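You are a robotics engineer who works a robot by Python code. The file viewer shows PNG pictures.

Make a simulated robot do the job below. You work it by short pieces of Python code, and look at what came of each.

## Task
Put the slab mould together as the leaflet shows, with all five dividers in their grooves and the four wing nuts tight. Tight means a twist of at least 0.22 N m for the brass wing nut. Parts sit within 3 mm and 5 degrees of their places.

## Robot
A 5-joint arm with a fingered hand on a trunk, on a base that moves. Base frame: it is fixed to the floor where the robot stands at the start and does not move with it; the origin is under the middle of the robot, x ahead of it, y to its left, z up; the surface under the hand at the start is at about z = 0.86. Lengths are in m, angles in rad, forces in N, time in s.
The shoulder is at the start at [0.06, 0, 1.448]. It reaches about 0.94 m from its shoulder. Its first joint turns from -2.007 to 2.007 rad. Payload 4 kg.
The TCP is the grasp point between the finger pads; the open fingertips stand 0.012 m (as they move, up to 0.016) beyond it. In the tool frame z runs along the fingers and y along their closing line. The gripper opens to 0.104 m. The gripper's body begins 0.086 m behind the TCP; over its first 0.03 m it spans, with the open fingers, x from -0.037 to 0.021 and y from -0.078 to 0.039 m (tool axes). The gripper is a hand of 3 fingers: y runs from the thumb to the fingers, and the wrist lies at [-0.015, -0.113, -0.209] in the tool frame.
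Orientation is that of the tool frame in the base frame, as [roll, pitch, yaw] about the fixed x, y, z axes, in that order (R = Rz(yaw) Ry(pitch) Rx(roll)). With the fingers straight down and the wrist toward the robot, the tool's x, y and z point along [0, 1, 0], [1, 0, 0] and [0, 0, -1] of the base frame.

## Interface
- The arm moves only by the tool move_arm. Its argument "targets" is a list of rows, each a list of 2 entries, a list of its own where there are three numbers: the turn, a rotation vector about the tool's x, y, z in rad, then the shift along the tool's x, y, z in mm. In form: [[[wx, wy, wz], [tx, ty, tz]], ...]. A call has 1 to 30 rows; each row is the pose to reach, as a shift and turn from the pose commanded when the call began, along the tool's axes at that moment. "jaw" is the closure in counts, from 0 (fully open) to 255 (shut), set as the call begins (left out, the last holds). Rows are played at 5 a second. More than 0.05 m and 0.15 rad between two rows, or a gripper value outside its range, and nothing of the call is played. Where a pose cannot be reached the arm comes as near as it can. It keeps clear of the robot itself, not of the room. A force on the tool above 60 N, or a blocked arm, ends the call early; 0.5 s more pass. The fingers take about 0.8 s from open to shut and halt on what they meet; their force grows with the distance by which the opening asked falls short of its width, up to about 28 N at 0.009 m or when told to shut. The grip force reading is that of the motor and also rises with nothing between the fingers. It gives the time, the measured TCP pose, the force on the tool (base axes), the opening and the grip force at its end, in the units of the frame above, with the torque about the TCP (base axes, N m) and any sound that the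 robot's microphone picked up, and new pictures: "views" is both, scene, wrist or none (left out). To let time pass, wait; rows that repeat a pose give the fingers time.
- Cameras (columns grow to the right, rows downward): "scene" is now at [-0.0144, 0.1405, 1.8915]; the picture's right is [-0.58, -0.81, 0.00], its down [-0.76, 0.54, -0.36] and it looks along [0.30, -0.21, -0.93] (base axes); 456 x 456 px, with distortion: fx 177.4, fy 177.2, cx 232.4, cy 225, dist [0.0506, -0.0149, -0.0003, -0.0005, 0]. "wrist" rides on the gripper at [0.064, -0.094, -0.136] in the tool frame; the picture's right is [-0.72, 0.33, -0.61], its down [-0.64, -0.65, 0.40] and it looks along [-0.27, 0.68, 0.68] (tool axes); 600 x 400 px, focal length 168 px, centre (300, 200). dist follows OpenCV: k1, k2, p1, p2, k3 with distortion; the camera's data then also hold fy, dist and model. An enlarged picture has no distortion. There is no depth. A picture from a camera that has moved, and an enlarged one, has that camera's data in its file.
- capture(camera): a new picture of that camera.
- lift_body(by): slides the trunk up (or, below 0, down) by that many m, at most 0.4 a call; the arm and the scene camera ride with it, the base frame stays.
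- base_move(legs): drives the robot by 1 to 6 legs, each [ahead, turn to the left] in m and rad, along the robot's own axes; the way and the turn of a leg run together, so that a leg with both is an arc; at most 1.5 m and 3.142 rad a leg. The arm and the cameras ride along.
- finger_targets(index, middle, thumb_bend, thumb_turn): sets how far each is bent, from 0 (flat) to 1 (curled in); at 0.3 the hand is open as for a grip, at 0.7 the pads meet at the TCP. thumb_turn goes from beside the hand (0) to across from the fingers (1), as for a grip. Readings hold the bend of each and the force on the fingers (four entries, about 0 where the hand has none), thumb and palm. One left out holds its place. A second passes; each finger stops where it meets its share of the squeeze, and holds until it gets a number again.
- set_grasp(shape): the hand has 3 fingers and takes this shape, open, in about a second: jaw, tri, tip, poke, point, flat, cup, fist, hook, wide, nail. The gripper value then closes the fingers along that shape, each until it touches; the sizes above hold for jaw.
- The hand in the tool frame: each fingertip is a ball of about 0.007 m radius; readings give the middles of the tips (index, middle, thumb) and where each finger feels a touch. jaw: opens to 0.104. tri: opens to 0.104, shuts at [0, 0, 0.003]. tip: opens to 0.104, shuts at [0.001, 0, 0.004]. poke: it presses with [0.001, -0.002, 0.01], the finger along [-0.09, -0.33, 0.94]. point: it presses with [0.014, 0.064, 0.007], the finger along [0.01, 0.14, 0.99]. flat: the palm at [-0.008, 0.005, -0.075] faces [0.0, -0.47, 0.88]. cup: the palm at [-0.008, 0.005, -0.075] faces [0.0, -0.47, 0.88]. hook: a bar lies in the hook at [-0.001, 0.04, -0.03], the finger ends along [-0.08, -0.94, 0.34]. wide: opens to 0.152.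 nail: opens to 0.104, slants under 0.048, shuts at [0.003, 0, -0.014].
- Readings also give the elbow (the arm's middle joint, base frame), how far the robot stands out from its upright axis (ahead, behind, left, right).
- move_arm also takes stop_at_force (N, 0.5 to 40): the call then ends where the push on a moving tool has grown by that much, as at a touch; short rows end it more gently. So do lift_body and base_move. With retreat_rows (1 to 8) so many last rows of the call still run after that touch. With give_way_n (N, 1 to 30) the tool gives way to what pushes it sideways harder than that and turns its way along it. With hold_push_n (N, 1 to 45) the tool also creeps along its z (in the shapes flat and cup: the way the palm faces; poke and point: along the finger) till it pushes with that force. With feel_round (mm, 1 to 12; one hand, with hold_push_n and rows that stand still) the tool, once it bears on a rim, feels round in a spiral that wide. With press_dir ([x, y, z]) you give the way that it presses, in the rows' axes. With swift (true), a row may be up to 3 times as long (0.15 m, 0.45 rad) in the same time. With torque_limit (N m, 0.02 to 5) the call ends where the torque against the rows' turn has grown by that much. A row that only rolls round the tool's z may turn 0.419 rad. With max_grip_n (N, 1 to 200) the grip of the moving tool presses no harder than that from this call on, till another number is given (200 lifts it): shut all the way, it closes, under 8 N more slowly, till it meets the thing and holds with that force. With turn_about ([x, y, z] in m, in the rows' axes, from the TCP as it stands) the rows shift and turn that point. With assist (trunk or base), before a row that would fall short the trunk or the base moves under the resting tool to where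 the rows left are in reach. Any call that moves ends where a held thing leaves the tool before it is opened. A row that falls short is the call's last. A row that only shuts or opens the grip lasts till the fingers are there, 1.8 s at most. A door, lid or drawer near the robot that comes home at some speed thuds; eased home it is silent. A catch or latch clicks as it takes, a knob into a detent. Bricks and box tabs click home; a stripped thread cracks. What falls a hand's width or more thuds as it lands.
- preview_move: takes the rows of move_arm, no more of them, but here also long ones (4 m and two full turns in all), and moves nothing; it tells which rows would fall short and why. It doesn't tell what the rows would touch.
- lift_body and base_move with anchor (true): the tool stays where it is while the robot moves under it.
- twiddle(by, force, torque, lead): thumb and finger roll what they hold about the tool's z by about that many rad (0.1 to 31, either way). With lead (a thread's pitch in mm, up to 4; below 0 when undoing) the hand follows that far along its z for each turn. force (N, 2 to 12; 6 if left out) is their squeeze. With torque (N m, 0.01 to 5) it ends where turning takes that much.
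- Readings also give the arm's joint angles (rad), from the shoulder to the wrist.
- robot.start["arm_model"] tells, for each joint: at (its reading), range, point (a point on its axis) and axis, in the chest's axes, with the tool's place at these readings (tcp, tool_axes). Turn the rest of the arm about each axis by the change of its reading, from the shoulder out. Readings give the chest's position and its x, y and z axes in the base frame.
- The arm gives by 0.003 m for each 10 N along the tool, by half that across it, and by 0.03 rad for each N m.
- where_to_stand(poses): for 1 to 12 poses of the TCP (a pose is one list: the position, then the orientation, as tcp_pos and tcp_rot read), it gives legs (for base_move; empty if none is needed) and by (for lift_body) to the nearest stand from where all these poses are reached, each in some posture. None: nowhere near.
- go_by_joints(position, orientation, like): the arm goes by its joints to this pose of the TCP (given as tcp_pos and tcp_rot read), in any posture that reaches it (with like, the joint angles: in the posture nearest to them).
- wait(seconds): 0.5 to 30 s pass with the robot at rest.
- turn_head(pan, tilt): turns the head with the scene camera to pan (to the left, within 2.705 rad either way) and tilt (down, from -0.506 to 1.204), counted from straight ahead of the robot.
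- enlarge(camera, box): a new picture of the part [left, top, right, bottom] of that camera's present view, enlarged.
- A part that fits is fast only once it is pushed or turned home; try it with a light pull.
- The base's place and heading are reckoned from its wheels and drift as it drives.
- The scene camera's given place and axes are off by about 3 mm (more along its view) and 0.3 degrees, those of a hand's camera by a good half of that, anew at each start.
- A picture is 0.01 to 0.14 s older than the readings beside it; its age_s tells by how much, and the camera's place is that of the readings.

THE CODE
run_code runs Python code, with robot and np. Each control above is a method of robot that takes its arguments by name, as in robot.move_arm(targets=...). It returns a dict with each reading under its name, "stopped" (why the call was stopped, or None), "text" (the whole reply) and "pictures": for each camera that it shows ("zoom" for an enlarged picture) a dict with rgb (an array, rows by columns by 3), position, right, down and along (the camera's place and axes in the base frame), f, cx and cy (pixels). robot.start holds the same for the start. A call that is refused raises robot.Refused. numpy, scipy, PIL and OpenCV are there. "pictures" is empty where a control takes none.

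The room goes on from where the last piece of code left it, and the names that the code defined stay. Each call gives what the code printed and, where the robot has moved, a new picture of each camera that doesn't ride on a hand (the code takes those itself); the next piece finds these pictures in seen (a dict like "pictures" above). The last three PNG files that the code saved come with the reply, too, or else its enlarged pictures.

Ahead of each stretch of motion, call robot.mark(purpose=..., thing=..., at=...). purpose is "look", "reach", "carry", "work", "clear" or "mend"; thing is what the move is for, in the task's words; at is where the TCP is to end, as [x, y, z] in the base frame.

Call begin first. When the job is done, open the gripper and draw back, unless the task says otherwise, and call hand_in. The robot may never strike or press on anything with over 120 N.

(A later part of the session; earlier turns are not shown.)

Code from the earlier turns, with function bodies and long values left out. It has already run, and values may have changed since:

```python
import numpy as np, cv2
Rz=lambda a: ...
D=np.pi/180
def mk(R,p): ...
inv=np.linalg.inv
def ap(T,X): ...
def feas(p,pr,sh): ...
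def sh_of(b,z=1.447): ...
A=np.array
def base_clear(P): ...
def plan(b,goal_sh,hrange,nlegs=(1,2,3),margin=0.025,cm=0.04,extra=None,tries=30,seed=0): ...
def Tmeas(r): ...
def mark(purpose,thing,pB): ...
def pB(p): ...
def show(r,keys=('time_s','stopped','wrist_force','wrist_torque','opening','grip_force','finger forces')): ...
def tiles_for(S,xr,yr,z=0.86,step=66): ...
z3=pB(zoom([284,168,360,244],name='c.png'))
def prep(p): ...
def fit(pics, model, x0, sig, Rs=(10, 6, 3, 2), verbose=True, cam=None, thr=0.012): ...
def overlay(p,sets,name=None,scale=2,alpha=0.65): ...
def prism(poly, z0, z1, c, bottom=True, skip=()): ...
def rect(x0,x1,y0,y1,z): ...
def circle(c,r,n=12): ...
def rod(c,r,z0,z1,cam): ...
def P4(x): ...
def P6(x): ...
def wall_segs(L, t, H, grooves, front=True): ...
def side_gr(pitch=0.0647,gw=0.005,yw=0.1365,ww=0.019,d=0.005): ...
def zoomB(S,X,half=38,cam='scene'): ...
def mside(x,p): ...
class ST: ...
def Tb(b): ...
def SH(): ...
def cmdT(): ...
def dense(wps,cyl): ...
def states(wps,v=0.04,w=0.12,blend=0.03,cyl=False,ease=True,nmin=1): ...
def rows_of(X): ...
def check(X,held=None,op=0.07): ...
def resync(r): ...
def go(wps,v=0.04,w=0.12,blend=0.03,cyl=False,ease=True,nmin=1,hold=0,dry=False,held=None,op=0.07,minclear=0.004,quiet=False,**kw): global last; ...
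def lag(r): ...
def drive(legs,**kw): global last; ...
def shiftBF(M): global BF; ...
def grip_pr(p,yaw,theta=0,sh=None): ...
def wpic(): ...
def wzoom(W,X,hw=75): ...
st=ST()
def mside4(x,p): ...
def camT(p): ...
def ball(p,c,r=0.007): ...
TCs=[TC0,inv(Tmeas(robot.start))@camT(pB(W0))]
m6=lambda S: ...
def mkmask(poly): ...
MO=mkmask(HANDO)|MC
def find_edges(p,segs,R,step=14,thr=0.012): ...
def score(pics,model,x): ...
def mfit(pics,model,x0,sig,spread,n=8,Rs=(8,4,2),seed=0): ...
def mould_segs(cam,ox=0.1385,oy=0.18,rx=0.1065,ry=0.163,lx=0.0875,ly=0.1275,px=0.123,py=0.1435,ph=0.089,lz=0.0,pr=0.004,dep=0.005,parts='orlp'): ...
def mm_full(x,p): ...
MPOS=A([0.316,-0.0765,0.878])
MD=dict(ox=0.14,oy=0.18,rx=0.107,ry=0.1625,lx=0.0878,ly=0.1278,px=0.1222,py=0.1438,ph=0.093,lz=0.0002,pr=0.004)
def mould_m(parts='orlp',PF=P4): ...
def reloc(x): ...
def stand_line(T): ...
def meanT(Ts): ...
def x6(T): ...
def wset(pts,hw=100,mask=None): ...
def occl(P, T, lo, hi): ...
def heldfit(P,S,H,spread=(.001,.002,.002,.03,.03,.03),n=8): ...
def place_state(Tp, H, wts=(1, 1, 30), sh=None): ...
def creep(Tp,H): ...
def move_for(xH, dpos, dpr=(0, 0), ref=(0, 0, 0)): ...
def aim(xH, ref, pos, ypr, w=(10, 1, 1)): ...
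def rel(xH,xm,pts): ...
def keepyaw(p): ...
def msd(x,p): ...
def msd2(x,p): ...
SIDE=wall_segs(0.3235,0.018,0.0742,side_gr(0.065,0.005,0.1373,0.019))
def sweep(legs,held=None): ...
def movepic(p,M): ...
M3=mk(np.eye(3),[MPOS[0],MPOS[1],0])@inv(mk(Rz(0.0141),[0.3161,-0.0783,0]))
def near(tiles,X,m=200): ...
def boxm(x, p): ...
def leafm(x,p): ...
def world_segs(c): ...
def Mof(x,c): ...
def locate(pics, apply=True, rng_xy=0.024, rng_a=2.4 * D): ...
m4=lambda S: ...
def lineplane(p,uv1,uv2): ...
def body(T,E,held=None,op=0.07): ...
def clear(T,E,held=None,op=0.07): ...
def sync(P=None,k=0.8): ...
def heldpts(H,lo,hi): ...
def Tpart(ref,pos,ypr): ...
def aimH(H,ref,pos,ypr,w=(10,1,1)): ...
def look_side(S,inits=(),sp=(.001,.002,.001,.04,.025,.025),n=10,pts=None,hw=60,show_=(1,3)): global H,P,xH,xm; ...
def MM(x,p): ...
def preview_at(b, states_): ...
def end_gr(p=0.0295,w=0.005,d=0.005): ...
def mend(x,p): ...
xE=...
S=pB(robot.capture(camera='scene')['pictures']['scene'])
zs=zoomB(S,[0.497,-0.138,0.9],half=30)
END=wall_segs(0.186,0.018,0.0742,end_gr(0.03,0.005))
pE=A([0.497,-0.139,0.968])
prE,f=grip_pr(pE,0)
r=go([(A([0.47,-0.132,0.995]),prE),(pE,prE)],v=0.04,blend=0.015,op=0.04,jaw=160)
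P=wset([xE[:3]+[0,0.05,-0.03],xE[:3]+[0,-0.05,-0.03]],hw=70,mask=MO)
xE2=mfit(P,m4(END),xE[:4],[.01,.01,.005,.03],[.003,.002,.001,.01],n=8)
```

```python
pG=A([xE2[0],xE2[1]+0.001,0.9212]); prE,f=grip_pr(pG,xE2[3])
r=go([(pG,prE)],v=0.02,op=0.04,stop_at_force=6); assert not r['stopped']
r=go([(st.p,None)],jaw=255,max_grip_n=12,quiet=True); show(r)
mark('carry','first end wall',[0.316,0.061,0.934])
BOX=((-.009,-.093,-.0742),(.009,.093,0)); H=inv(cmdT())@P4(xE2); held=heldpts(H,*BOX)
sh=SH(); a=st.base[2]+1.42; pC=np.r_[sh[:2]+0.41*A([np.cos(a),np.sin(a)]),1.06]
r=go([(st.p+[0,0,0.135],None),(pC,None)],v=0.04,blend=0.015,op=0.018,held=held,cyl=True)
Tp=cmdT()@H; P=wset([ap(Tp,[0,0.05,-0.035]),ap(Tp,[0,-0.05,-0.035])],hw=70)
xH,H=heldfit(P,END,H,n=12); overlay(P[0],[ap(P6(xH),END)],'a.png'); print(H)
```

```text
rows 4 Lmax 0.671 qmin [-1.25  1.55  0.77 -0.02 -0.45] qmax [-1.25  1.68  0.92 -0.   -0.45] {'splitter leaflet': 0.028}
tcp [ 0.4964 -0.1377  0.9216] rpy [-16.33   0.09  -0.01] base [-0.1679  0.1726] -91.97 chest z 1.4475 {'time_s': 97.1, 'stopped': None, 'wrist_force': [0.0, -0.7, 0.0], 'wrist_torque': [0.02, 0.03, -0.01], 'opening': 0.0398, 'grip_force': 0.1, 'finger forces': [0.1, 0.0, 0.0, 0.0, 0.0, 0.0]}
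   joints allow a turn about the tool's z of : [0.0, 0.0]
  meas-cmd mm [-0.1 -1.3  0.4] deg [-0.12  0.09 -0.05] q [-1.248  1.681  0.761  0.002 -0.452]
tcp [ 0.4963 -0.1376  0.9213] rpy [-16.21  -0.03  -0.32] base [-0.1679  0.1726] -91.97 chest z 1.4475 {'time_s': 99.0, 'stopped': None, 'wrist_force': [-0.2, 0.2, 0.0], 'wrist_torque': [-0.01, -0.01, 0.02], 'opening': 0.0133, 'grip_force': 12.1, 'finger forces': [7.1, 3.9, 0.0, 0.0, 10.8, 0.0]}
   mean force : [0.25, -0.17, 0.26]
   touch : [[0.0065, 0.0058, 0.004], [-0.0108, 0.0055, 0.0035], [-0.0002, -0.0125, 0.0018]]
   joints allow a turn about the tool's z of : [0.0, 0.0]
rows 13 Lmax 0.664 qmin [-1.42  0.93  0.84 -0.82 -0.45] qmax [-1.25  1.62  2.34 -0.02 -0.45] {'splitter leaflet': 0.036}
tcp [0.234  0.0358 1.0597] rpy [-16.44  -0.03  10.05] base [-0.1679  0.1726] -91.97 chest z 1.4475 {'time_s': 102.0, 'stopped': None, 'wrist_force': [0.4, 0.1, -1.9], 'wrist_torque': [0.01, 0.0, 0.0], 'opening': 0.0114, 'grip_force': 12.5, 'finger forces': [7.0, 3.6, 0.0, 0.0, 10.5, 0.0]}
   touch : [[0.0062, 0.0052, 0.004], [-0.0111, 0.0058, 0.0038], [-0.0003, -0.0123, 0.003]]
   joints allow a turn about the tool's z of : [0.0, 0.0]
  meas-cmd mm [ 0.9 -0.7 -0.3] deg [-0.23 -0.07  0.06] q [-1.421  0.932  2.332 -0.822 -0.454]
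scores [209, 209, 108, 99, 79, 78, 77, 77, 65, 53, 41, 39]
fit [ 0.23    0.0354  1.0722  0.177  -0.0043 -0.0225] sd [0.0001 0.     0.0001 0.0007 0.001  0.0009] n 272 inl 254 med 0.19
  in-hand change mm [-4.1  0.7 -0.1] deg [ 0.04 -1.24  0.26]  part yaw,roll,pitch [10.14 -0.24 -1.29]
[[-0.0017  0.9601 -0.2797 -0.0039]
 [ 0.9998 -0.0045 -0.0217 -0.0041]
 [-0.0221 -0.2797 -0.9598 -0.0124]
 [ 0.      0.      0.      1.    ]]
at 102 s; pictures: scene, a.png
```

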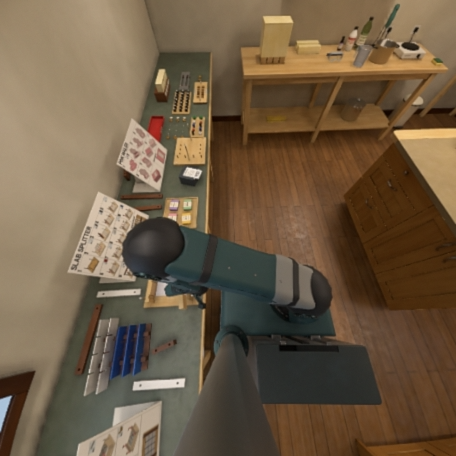

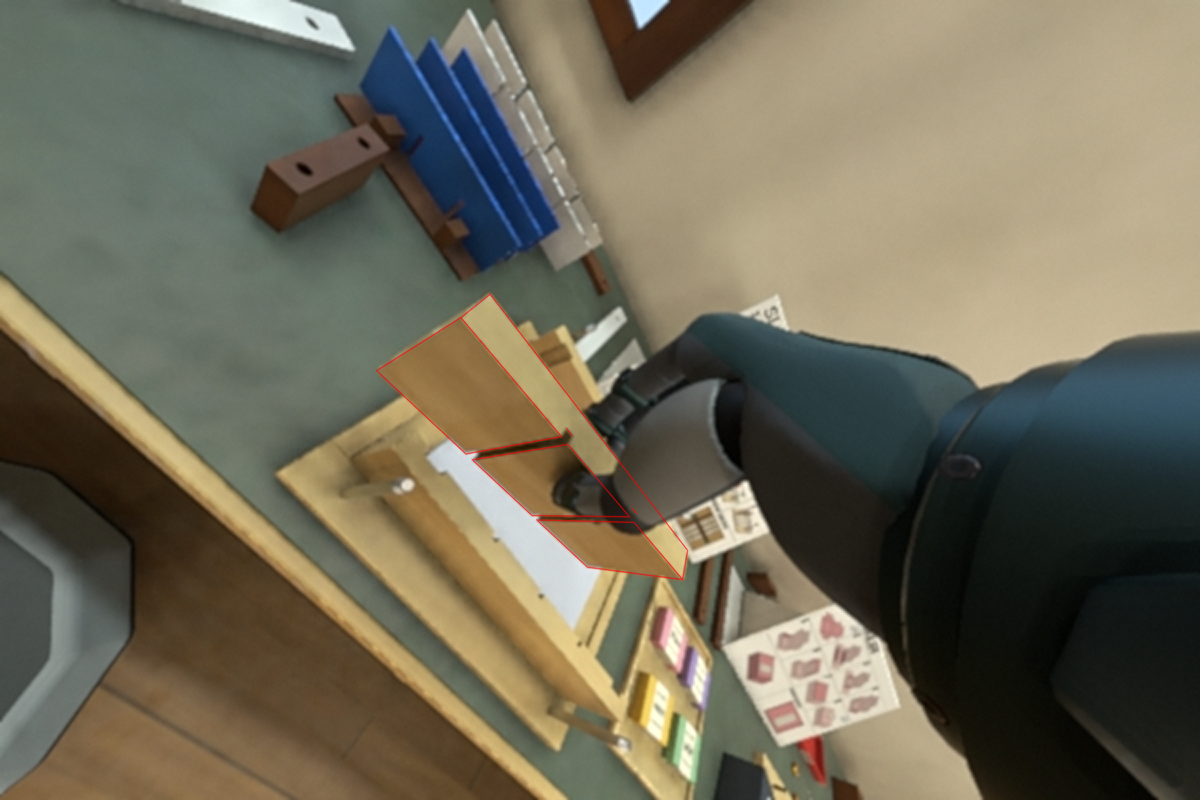

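```python
Tent=Tpart((0,0,0),[0.316,0.061,1.025],(90,-4.5,0))@inv(H)
o,e=stand_line(Tent); g=o-e*0.385; print(o,e,g)
legs=plan(st.base,g,(-25*D,-12*D),nlegs=(1,2),tries=15,margin=0.018)
held=heldpts(H,*BOX); assert sweep(legs,held)>0.02
r=drive(legs)
Tp=cmdT()@H; P=wset([ap(Tp,[0,0.05,-0.035]),ap(Tp,[0,-0.05,-0.035]),MPOS+[-0.1,0.14,0.05]],hw=80)
xH,H=heldfit(P,END,H,n=8)
SA=ap(mk(np.eye(3),[0.0976,0,0.0692]),SIDE); SBm=ap(mk(Rz(np.pi),[-0.0976,0,0.0692]),SIDE)
top=lambda S:S[np.abs(S[:,:,2]-0.0692).max(1)<0.001]
EXTRA=[top(SA),top(SBm)]
Po=occl(P,P6(xH),*BOX); xm=mfit(Po[:1],MM,np.r_[MPOS,0],[.02,.02,.002,.04],[.008,.008,0,.02],n=20); xm=fit(Po,MM,xm,[.01,.01,.003,.02],(6,3,2))
overlay(P[0],[MM(xm,P[0]),ap(P6(xH),END)],'a.png',alpha=0.45);
```

```text
[0.3109 0.0677 1.2153] [0.4405 0.8977 0.    ] [ 0.1413 -0.2779  1.2153]
legs [[0.454, 0.993], [0.069, 0.181]] end [ 0.087 -0.253] hd -24.7 clear 0.037 col 0.040 cost 4.7
sweep {'mould leaflet': 0.344, 'splitter leaflet': 0.153, 'mailer leaflet': 0.629, 'wall': 0.313, 'frame': 0.414} hand ends [0.366 0.065 1.06 ]
tcp [0.364  0.0706 1.0579] rpy [-16.44  -0.03  77.89] base [ 0.087  -0.2507] -23.93 chest z 1.4477 {'time_s': 106.2, 'stopped': None, 'wrist_force': [0.7, 0.1, -1.0], 'wrist_torque': [-0.02, 0.02, -0.01], 'opening': 0.0113, 'grip_force': 12.0, 'finger forces': [7.3, 3.4, 0.0, 0.0, 10.8, 0.0]}
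   touch : [[0.0071, 0.0053, 0.0037], [-0.0109, 0.0062, 0.0039], [0.0016, -0.0124, 0.0028]]
scores [214, 214, 214, 213, 213, 213, 213, 68]
fit [ 0.3618  0.0684  1.0721  1.3549  0.0015 -0.0088] sd [0.0001 0.0001 0.0001 0.0008 0.0011 0.001 ] n 255 inl 248 med 0.19
  in-hand change mm [ 0.7 -0.1 -0.2] deg [ 0.27  0.79 -0.66]  part yaw,roll,pitch [77.63  0.09 -0.5 ]
scores [98, 98, 98, 98, 98, 98, 97, 97, 90, 82, 82, 82, 71, 66, 64, 64, 63, 53, 50, 49]
fit [ 0.3121 -0.0738  0.8781  0.0167] sd [0.0003 0.0003 0.0004 0.0023] n 138 inl 116 med 0.25
fit [ 0.312  -0.074   0.878   0.0161] sd [0.0001 0.     0.0001 0.0004] n 381 inl 321 med 0.20
at 106 s; pictures: scene, a.png
```

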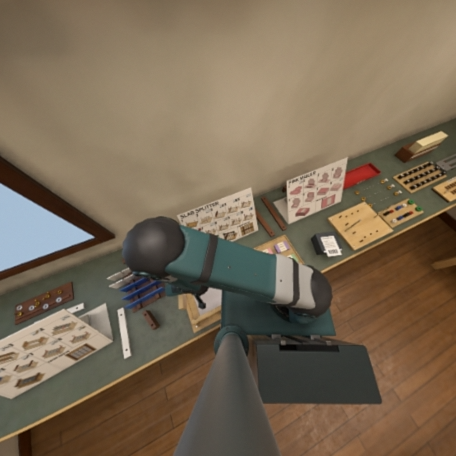

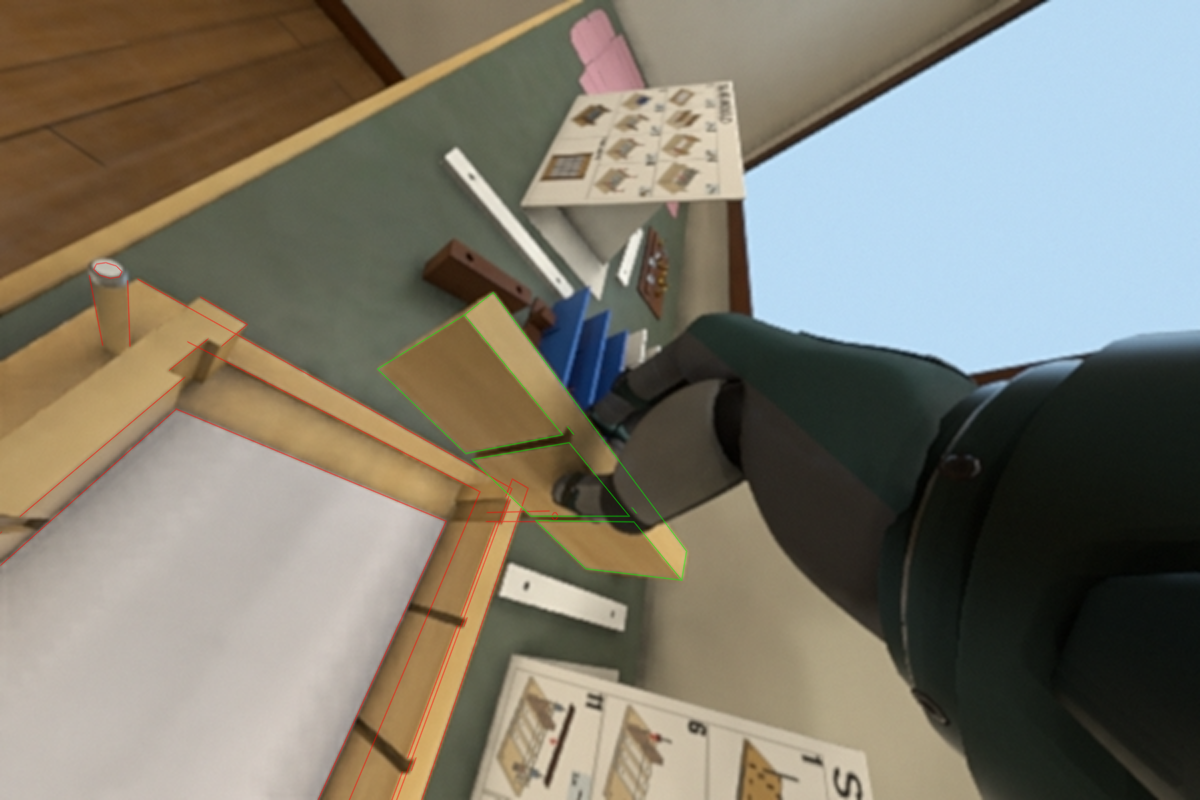

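```python
lib11 = r'''
def top_outline(L,t,grooves):
    # grooves on the -x face
    pts=[(t/2,-L/2),(t/2,L/2),(-t/2,L/2)]
    for y,w,d in sorted(grooves,reverse=True): pts+=[(-t/2,y+w/2),(-t/2+d,y+w/2),(-t/2+d,y-w/2),(-t/2,y-w/2)]
    pts.append((-t/2,-L/2)); Q=np.c_[A(pts),np.zeros(len(pts))]; return np.stack([Q,np.roll(Q,-1,0)],1)
STOP=top_outline(0.3235,0.018,side_gr(0.065,0.005,0.1373,0.019)); ETOP=top_outline(0.186,0.018,end_gr(0.03,0.005))
WALLS={'A':A([0.0976,0,0.0692,0]),'B':A([-0.0976,0,0.0692,np.pi])}
def wall_top(k,w): return ap(P4(w),STOP if k in 'AB' else ETOP)
def vis_base(S,c):
    # drop base edges that the standing walls hide from camera c (mould frame)
    out=[]
    for a,b in S:
        n=max(1,int(np.linalg.norm(b-a)/0.02)); P=a+(b-a)*np.linspace(0,1,n+1)[:,None]; m=(P[1:]+P[:-1])/2; ok=np.ones(n,bool)
        for k,w in WALLS.items():
            Ti=inv(P4(w)); o=ap(Ti,c); d=ap(Ti,m)-o; L=0.162 if k in 'AB' else 0.093
            with np.errstate(all='ignore'):
                t0=(A([-0.0105,-L,-0.08])-o)/d; t1=(A([0.0105,L,0])-o)/d
            ok&=~((np.minimum(t0,t1).max(1)<np.maximum(t0,t1).min(1))&(np.minimum(t0,t1).max(1)<1.0))
        out+=[[P[i],P[i+1]] for i in range(n) if ok[i]]
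    return A(out)
_vb={}
def MM(x,p):
    key=(tuple(np.round(p['position'],4)),len(WALLS))
    if key not in _vb:
        c=ap(inv(P4(x[:4])),p['position']); _vb[key]=vis_base(mould_segs(c,parts='orlp',**MD),c)
    S=[_vb[key]]
    for i,(k,w) in enumerate(WALLS.items()):
        w=w.copy()
        if len(x)>4: w[:2]+=x[4+2*i:6+2*i]
        S.append(wall_top(k,w))
    return ap(P4(x[:4]),np.vstack(S+EXTRA))
def fit_walls(Po,xm):
    x=fit(Po,MM,np.r_[xm,np.zeros(2*len(WALLS))],[.01,.01,.003,.02]+[.001]*(2*len(WALLS)),(4,2,2))
    for i,k in enumerate(WALLS): WALLS[k][:2]+=x[4+2*i:6+2*i]
    print('  walls mm',{k:(w[:3]*1000).round(1).tolist() for k,w in WALLS.items()}); return x[:4]
'''
open('lib11.py','w').write(lib11); exec(lib11); EXTRA=[]
sync(P); Mr=reloc(xm); xm=np.r_[MPOS[:2],xm[2],0]
ENDS=[(0.009,0.093,-0.0742),(0.009,0,-0.0742),(0.009,-0.093,-0.0742)]
LOOK=[(0,0.085,-0.07),(0,0,-0.045),(0,-0.085,-0.07)]
p,pr=aimH(H,ENDS[1],MPOS+[0,0.142,0.0692+0.008],(90,0,9),(10,0.5,3))
r=go([(p+[0.002,0,0.03],pr),(p,pr)],v=0.02,w=0.08,blend=0.01,op=0.018,stop_at_force=5)
look_side(END,show_=(1,3)); xm=fit_walls(occl(P,P6(xH),*BOX),xm); rel(xH,xm,ENDS);
```

```text
sync mm [ 0.6  0.7 -1.4] [array([ 364. ,   70.6, 1057.9]), array([ 362.2,   71.9, 1059.3])]
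aim [0.3154 0.0695 1.0166] [ 2.594 -0.574] part ypr [90.   -0.21  9.  ]
rows 7 Lmax 0.362 qmin [-1.56  0.92  2.27 -0.8  -0.57] qmax [-1.44  1.02  2.33 -0.66 -0.46] {}
tcp [0.3165 0.0679 1.0167] rpy [-16.68   9.54  90.22] base [ 0.0888 -0.2496] -24.84 chest z 1.4477 {'time_s': 109.8, 'stopped': None, 'wrist_force': [-0.3, 0.2, -2.5], 'wrist_torque': [-0.02, -0.02, 0.01], 'opening': 0.0113, 'grip_force': 12.0, 'finger forces': [7.6, 3.6, 0.0, 0.0, 10.7, 0.0]}
   touch : [[0.0074, 0.0059, 0.0036], [-0.0114, 0.0052, 0.004], [0.0011, -0.0111, 0.0031]]
   joints allow a turn about the tool's z of : [0.0, 0.0]
  meas-cmd mm [ 1.1 -1.6  0.1] deg [-0.08 -0.02 -0.18] q [-1.553  1.021  2.267 -0.696 -0.576]
fit [ 0.3146  0.0693  1.03    1.5668 -0.0069  0.1518] sd [0.     0.0001 0.0001 0.0006 0.0009 0.0007] n 308 inl 296 med 0.19
  in-hand change mm [ 0.1 -0.  -0.2] deg [-0.1  -0.17 -0.15]
fit [ 0.315  -0.0774  0.878  -0.0007] sd [0.0001 0.     0.0001 0.0005] n 198 inl 181 med 0.18
  rel mould mm [[-92.9, 144.6, 76.7], [0.1, 144.4, 77.3], [93.1, 144.2, 78.0]] ypr [89.81 -0.39  8.7 ]
fit [ 0.3148 -0.0774  0.8777 -0.0011  0.0003 -0.      0.0001 -0.0004] sd [0.0001 0.0001 0.0005 0.0007 0.0006 0.001  0.0001 0.0001] n 199 inl 195 med 0.16
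  walls mm {'A': [97.9, -0.0, 69.2], 'B': [-97.5, -0.4, 69.2]}
  rel mould mm [[-92.9, 144.5, 76.9], [0.1, 144.3, 77.6], [93.1, 144.1, 78.2]] ypr [89.83 -0.39  8.7 ]
at 110 s; pictures: scene, a.png, b.png
```

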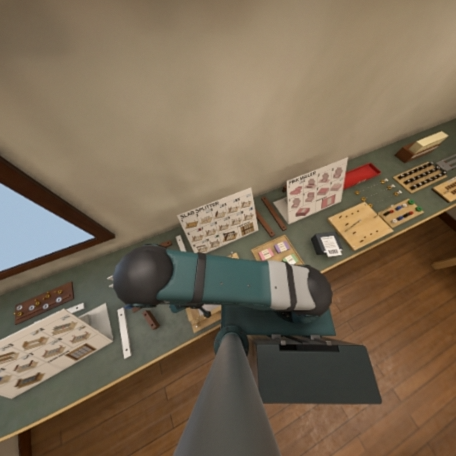

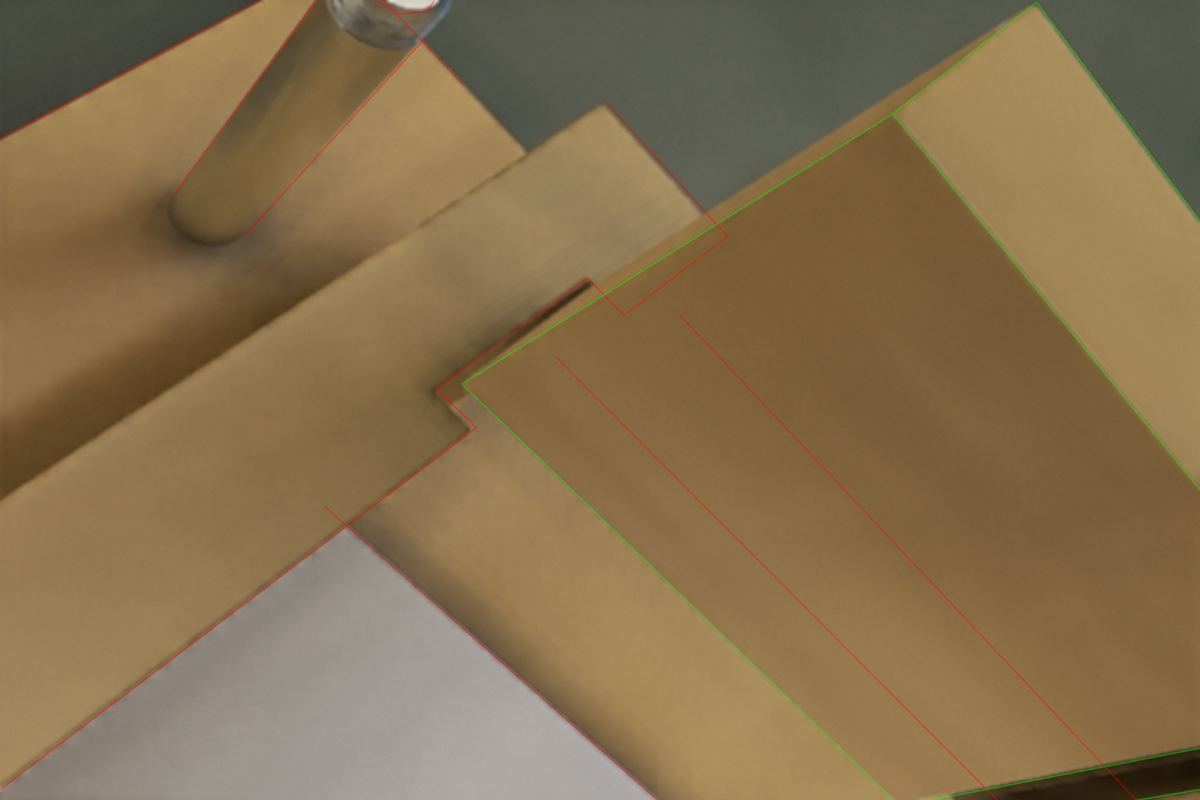

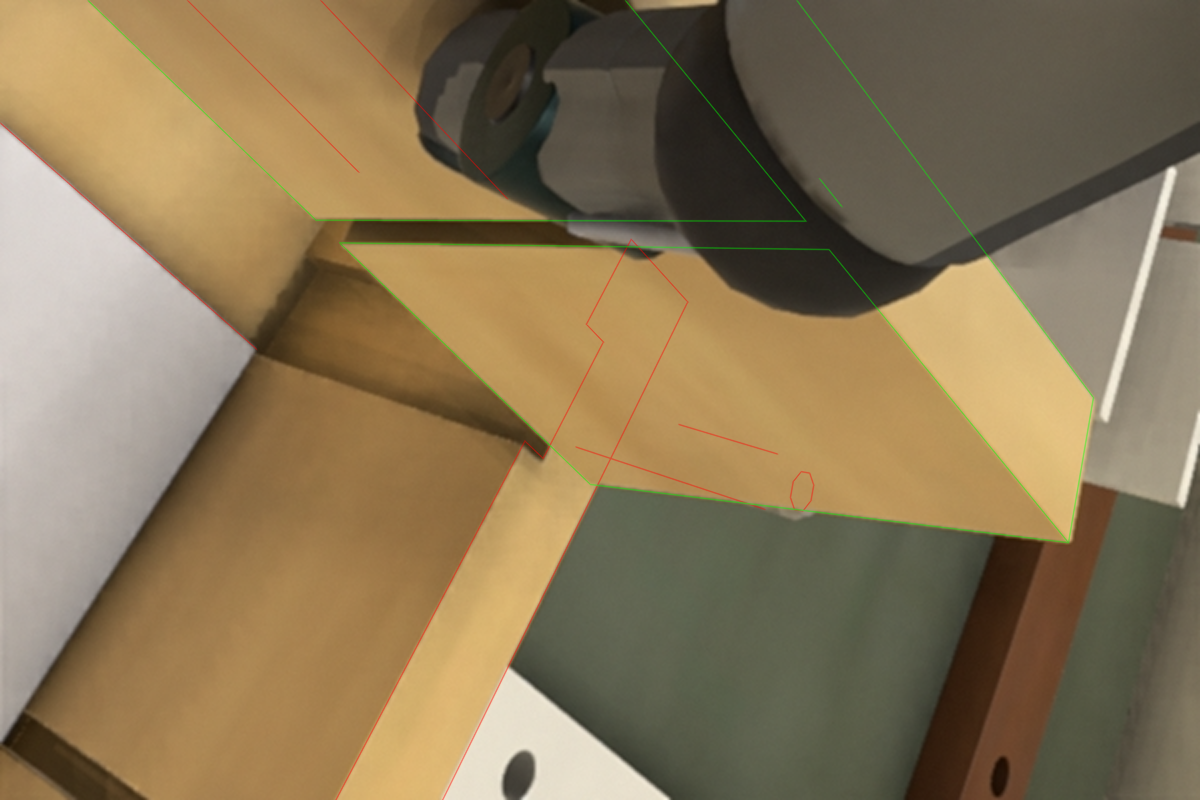

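```python
def feed(xH,xm,ref,seq,yaw,w=(3,1,2),**kw):
    # seq of (x,y,z in mould mm, roll, pitch) for the part's point ref
    import io,contextlib
    wps=[]
    for x,y,z,ro,pi in seq:
        with contextlib.redirect_stdout(io.StringIO()): p,pr=aim(xH,ref,ap(P4(xm),A([x,y,z])/1000),(yaw+xm[3]/D,ro,pi),w)
        wps.append((p,pr)); print('   ypr',(x6(feas(p,pr,SH())@inv(cmdT())@P6(xH))[3:]/D).round(1),end='')
    print(); kw.setdefault('blend',0); kw.setdefault('ease',False); kw.setdefault('op',0.018)
    return go(wps,**kw)
r=feed(xH,xm,ENDS[1],[(0.2,143.8,67.0,-0.4,8.7),(0.2,147.3,66.8,-0.4,8.7),(0.2,146.8,63,-0.4,7),(0.2,146.4,57,-0.4,3.5)],90,v=0.003,w=0.03,stop_at_force=5)
look_side(END,show_=(1,3))
```

```text
ypr [89.9 -0.5  8.7]   ypr [89.9 -0.4  8.7]   ypr [89.6 -0.9  7.3]   ypr [88.9 -2.   4.3]
rows 9 Lmax 0.371 qmin [-1.56  1.03  2.24 -0.87 -0.58] qmax [-1.56  1.12  2.26 -0.7  -0.56] {}
tcp [0.3144 0.0655 0.9971] rpy [-18.34   4.82  89.29] base [ 0.0878 -0.2493] -24.84 chest z 1.448 {'time_s': 112.1, 'stopped': None, 'wrist_force': [0.5, -0.2, -2.4], 'wrist_torque': [-0.05, -0.01, 0.0], 'opening': 0.0132, 'grip_force': 11.8, 'finger forces': [8.0, 3.4, 0.0, 0.0, 11.3, 0.0]}
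   touch : [[0.0069, 0.0063, 0.0039], [-0.0103, 0.0057, 0.0047], [0.0006, -0.0116, 0.0032]]
   joints allow a turn about the tool's z of : [0.0, 0.0]
  meas-cmd mm [ 0.6 -1.4  1.1] deg [ 0.21 -0.06 -0.17] q [-1.553  1.122  2.264 -0.876 -0.559]
fit [0.3143 0.0652 1.0094 1.5741 0.0241 0.0788] sd [0.     0.0001 0.0001 0.0006 0.0008 0.0007] n 300 inl 286 med 0.17
  in-hand change mm [-0.  -1.1  0.2] deg [3.25 0.15 1.41]
fit [ 0.3163 -0.0778  0.8776 -0.0016] sd [0.0001 0.     0.0001 0.0006] n 174 inl 161 med 0.17
  rel mould mm [[-96.9, 145.9, 59.4], [-3.9, 146.1, 57.2], [89.0, 146.4, 55.0]] ypr [90.28  1.38  4.51]
at 112 s; pictures: scene, a.png, b.png
```

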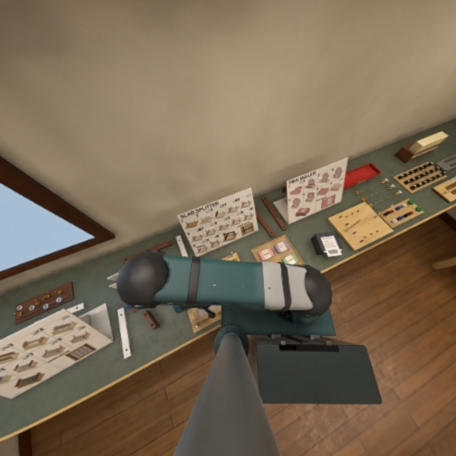

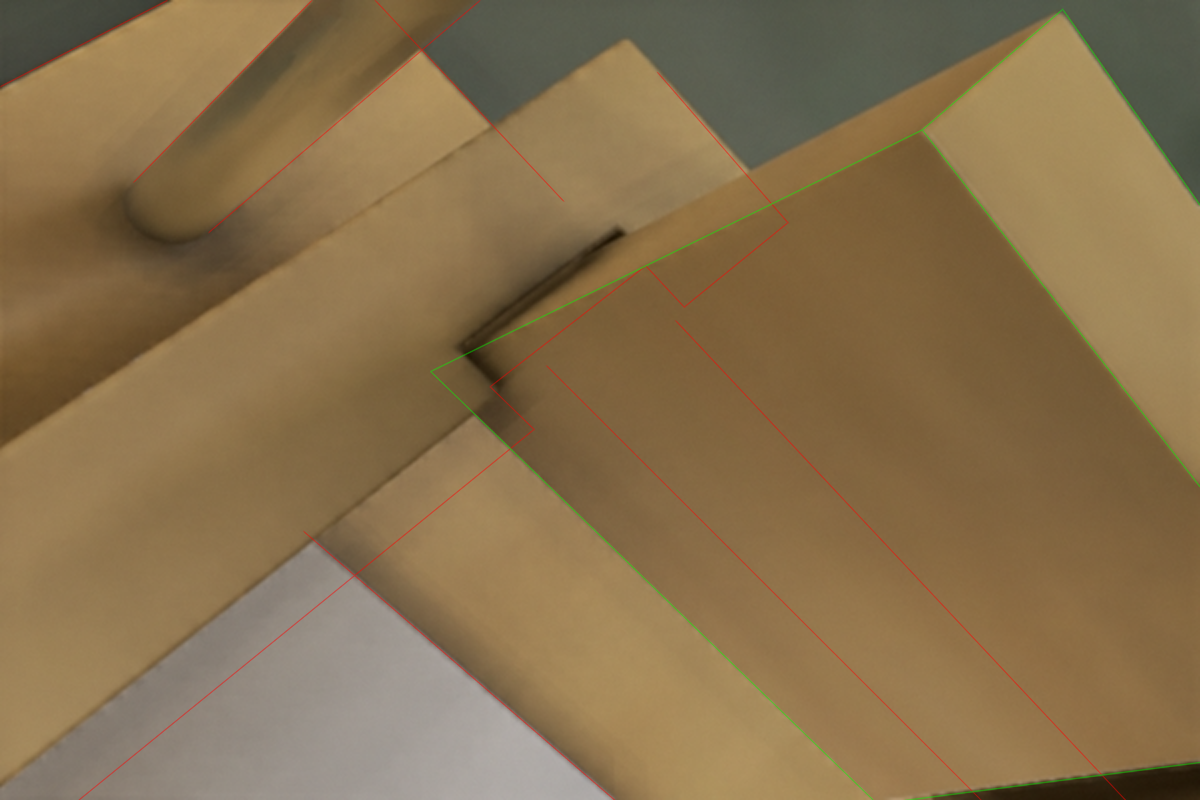

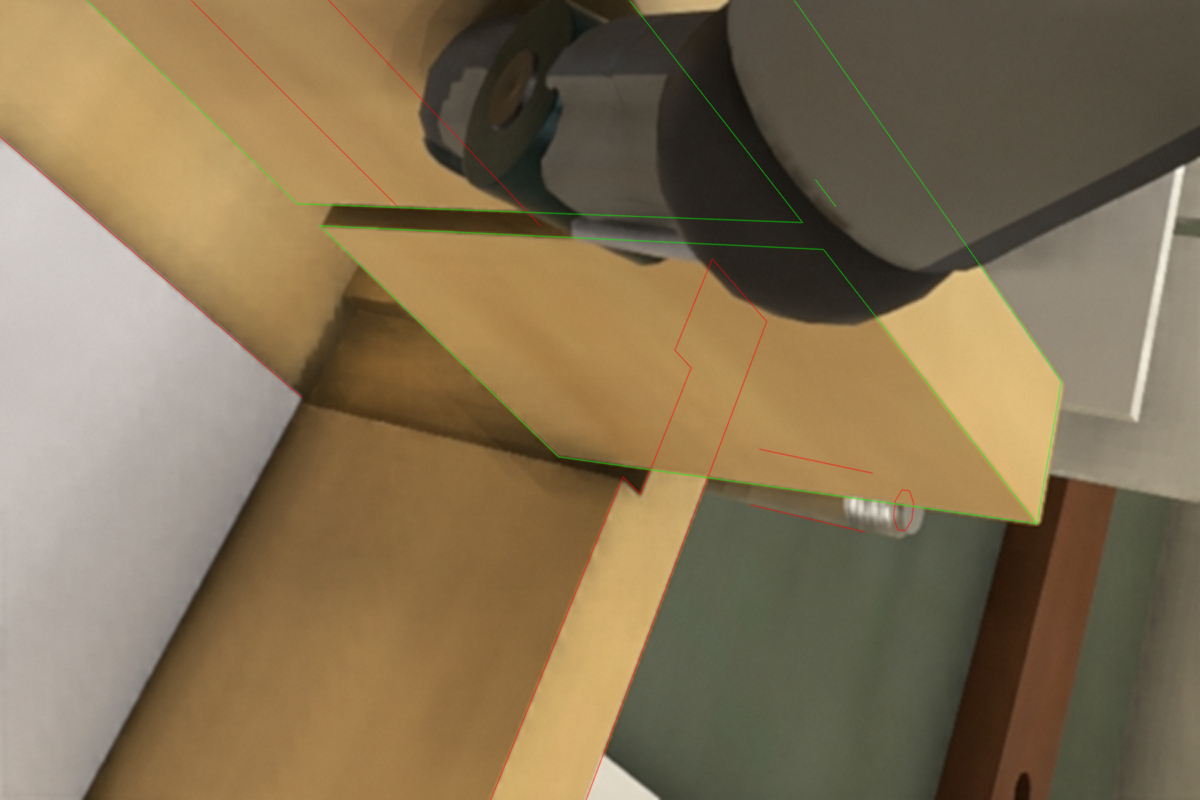

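```python
r=feed(xH,xm,ENDS[1],[(-3.0,146.0,57.5,0.5,1.8),(0.4,146.2,57.5,0.3,1.5)],90,v=0.003,w=0.03,stop_at_force=5)
look_side(END,show_=(1,3))
```

```text
ypr [89.8  0.3  1.9]   ypr [89.6 -0.1  1.7]
rows 2 Lmax 0.358 qmin [-1.55  1.14  2.28 -0.97 -0.56] qmax [-1.55  1.15  2.28 -0.96 -0.56] {}
tcp [0.3176 0.0638 0.9972] rpy [-19.5    2.25  88.65] base [ 0.0876 -0.249 ] -24.84 chest z 1.4481 {'time_s': 113.1, 'stopped': None, 'wrist_force': [0.6, -0.1, -1.4], 'wrist_torque': [-0.01, 0.0, 0.02], 'opening': 0.0133, 'grip_force': 12.3, 'finger forces': [7.9, 3.4, 0.0, 0.0, 11.3, 0.0]}
   touch : [[0.0072, 0.0064, 0.0043], [-0.0105, 0.0058, 0.0039], [0.0003, -0.0124, 0.0031]]
   joints allow a turn about the tool's z of : [0.0, 0.0]
  meas-cmd mm [ 1.1 -0.1  1. ] deg [-0.06  0.2  -0.25] q [-1.543  1.147  2.279 -0.967 -0.56 ]
fit [0.3165 0.0615 1.0099 1.5679 0.0068 0.0354] sd [0.     0.0001 0.0001 0.0006 0.0009 0.0008] n 292 inl 275 med 0.18
  in-hand change mm [ 0.  -0.1  0. ] deg [0.3  0.22 0.22]
fit [ 0.3162 -0.0781  0.8781 -0.0005] sd [0.0001 0.     0.0001 0.0005] n 193 inl 183 med 0.19
  rel mould mm [[-93.3, 146.3, 57.9], [-0.3, 146.1, 57.3], [92.7, 145.8, 56.7]] ypr [89.86  0.39  2.03]
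at 113 s; pictures: scene, a.png, b.png
```

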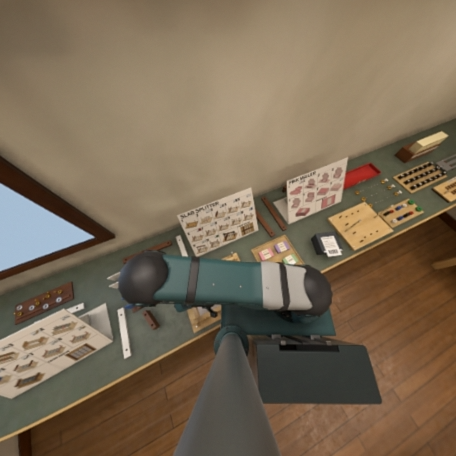

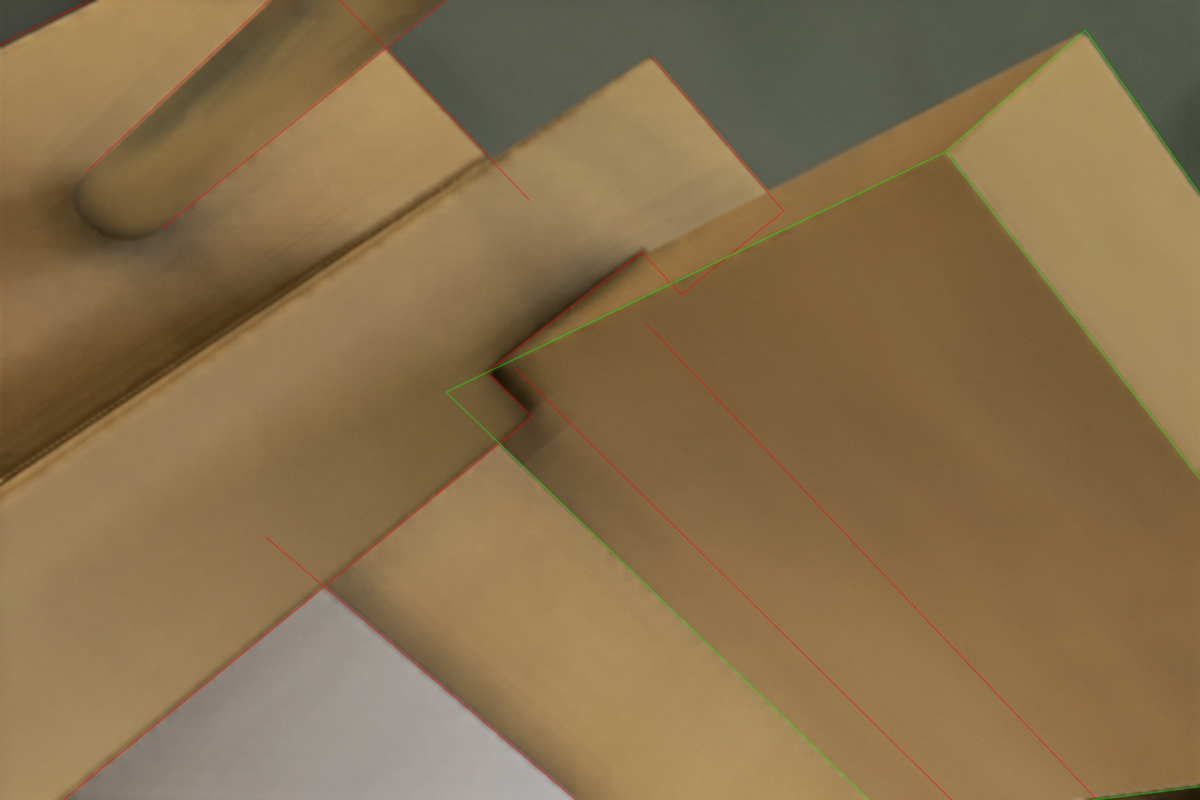

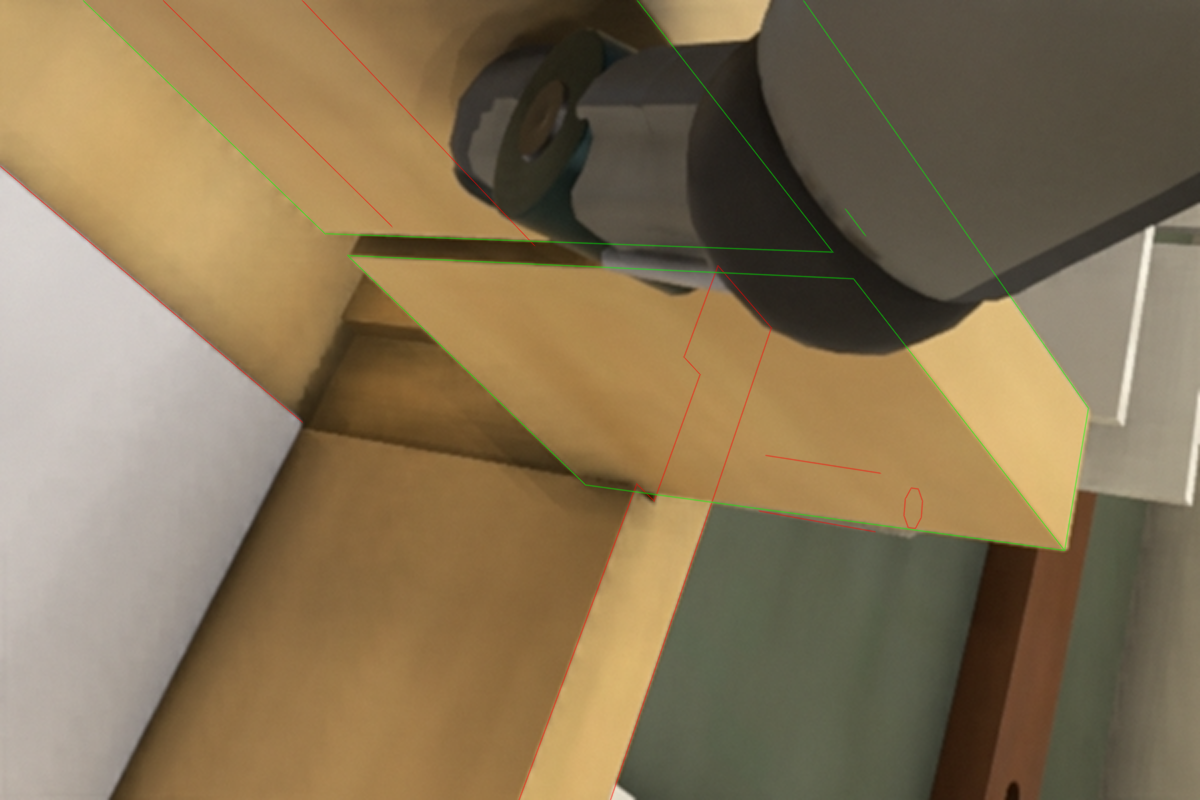

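```python
mark('work','first end wall',st.p+[0,0,-0.063])
r=feed(xH,xm,ENDS[1],[(0.2,146.3,45,0,1.0),(0.2,146.6,5,0,0.3),(0.2,146.6,-6.5,0,0.3)],90,w=(2,2,2),v=0.005,stop_at_force=6) if False else None
def feed(xH,xm,ref,seq,yaw,wt=(3,1,2),**kw):
    import io,contextlib
    wps=[]
    for x,y,z,ro,pi in seq:
        with contextlib.redirect_stdout(io.StringIO()): p,pr=aim(xH,ref,ap(P4(xm),A([x,y,z])/1000),(yaw+xm[3]/D,ro,pi),wt)
        wps.append((p,pr)); print('   ypr',(x6(feas(p,pr,SH())@inv(cmdT())@P6(xH))[3:]/D).round(1),end='')
    print(); kw.setdefault('blend',0); kw.setdefault('ease',False); kw.setdefault('op',0.018)
    return go(wps,**kw)
r=feed(xH,xm,ENDS[1],[(0.2,146.3,45,0,1.0),(0.2,146.6,5,0,0.3),(0.2,146.6,-6.5,0,0.3)],90,wt=(2,2,2),v=0.005,w=0.03,stop_at_force=6)
nob=lambda S:S[[i for i in range(len(S)) if not (S[i,:,2]<-0.05).all()]]
ENDV=nob(END); ENDV=ENDV[[i for i in range(len(ENDV)) if not((np.abs(ENDV[i,:,1])>0.09).all() and ENDV[i,:,2].min()<-0.01)]]
LOOK=[(0,0.085,-0.03),(0,0,-0.045),(0,-0.085,-0.03)]
look_side(ENDV,show_=(0,1,3))
```

```text
ypr [89.9 -0.1  1.1]   ypr [89.7 -0.3  0.5]   ypr [89.7 -0.3  0.5]
rows 13 Lmax 0.403 qmin [-1.55  1.17  2.13 -1.06 -0.56] qmax [-1.55  1.36  2.27 -0.99 -0.56] {}
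tcp [0.3161 0.0623 0.9341] rpy [-20.34   0.68  88.57] base [ 0.0876 -0.2493] -24.84 chest z 1.4481 {'time_s': 116.2, 'stopped': None, 'wrist_force': [1.3, 0.7, 0.6], 'wrist_torque': [0.06, 0.02, 0.03], 'opening': 0.0133, 'grip_force': 11.8, 'finger forces': [6.8, 4.2, 0.0, 0.0, 10.8, 0.0]}
   touch : [[0.0057, 0.0064, 0.0036], [-0.0114, 0.0061, 0.0037], [-0.0004, -0.0121, 0.0029]]
   joints allow a turn about the tool's z of : [0.0, 0.0]
  meas-cmd mm [-0.2 -0.5  1.8] deg [-0.08  0.05 -0.22] q [-1.543  1.361  2.129 -1.061 -0.559]
fit [ 0.3149  0.059   0.947   1.5693  0.0016 -0.0006] sd [0.0001 0.0001 0.0001 0.0013 0.0014 0.0016] n 187 inl 164 med 0.23
  in-hand change mm [-0.5  0.3  0.6] deg [ 0.38 -0.5   0.07]
fit [ 0.3156 -0.0781  0.8777  0.0008] sd [0.0001 0.0001 0.0001 0.0005] n 154 inl 140 med 0.30
  rel mould mm [[-93.6, 146.3, -4.7], [-0.6, 146.1, -4.8], [92.4, 145.9, -5.0]] ypr [89.87  0.09 -0.04]
at 116 s; pictures: scene, a.png, b.png, c.png
```

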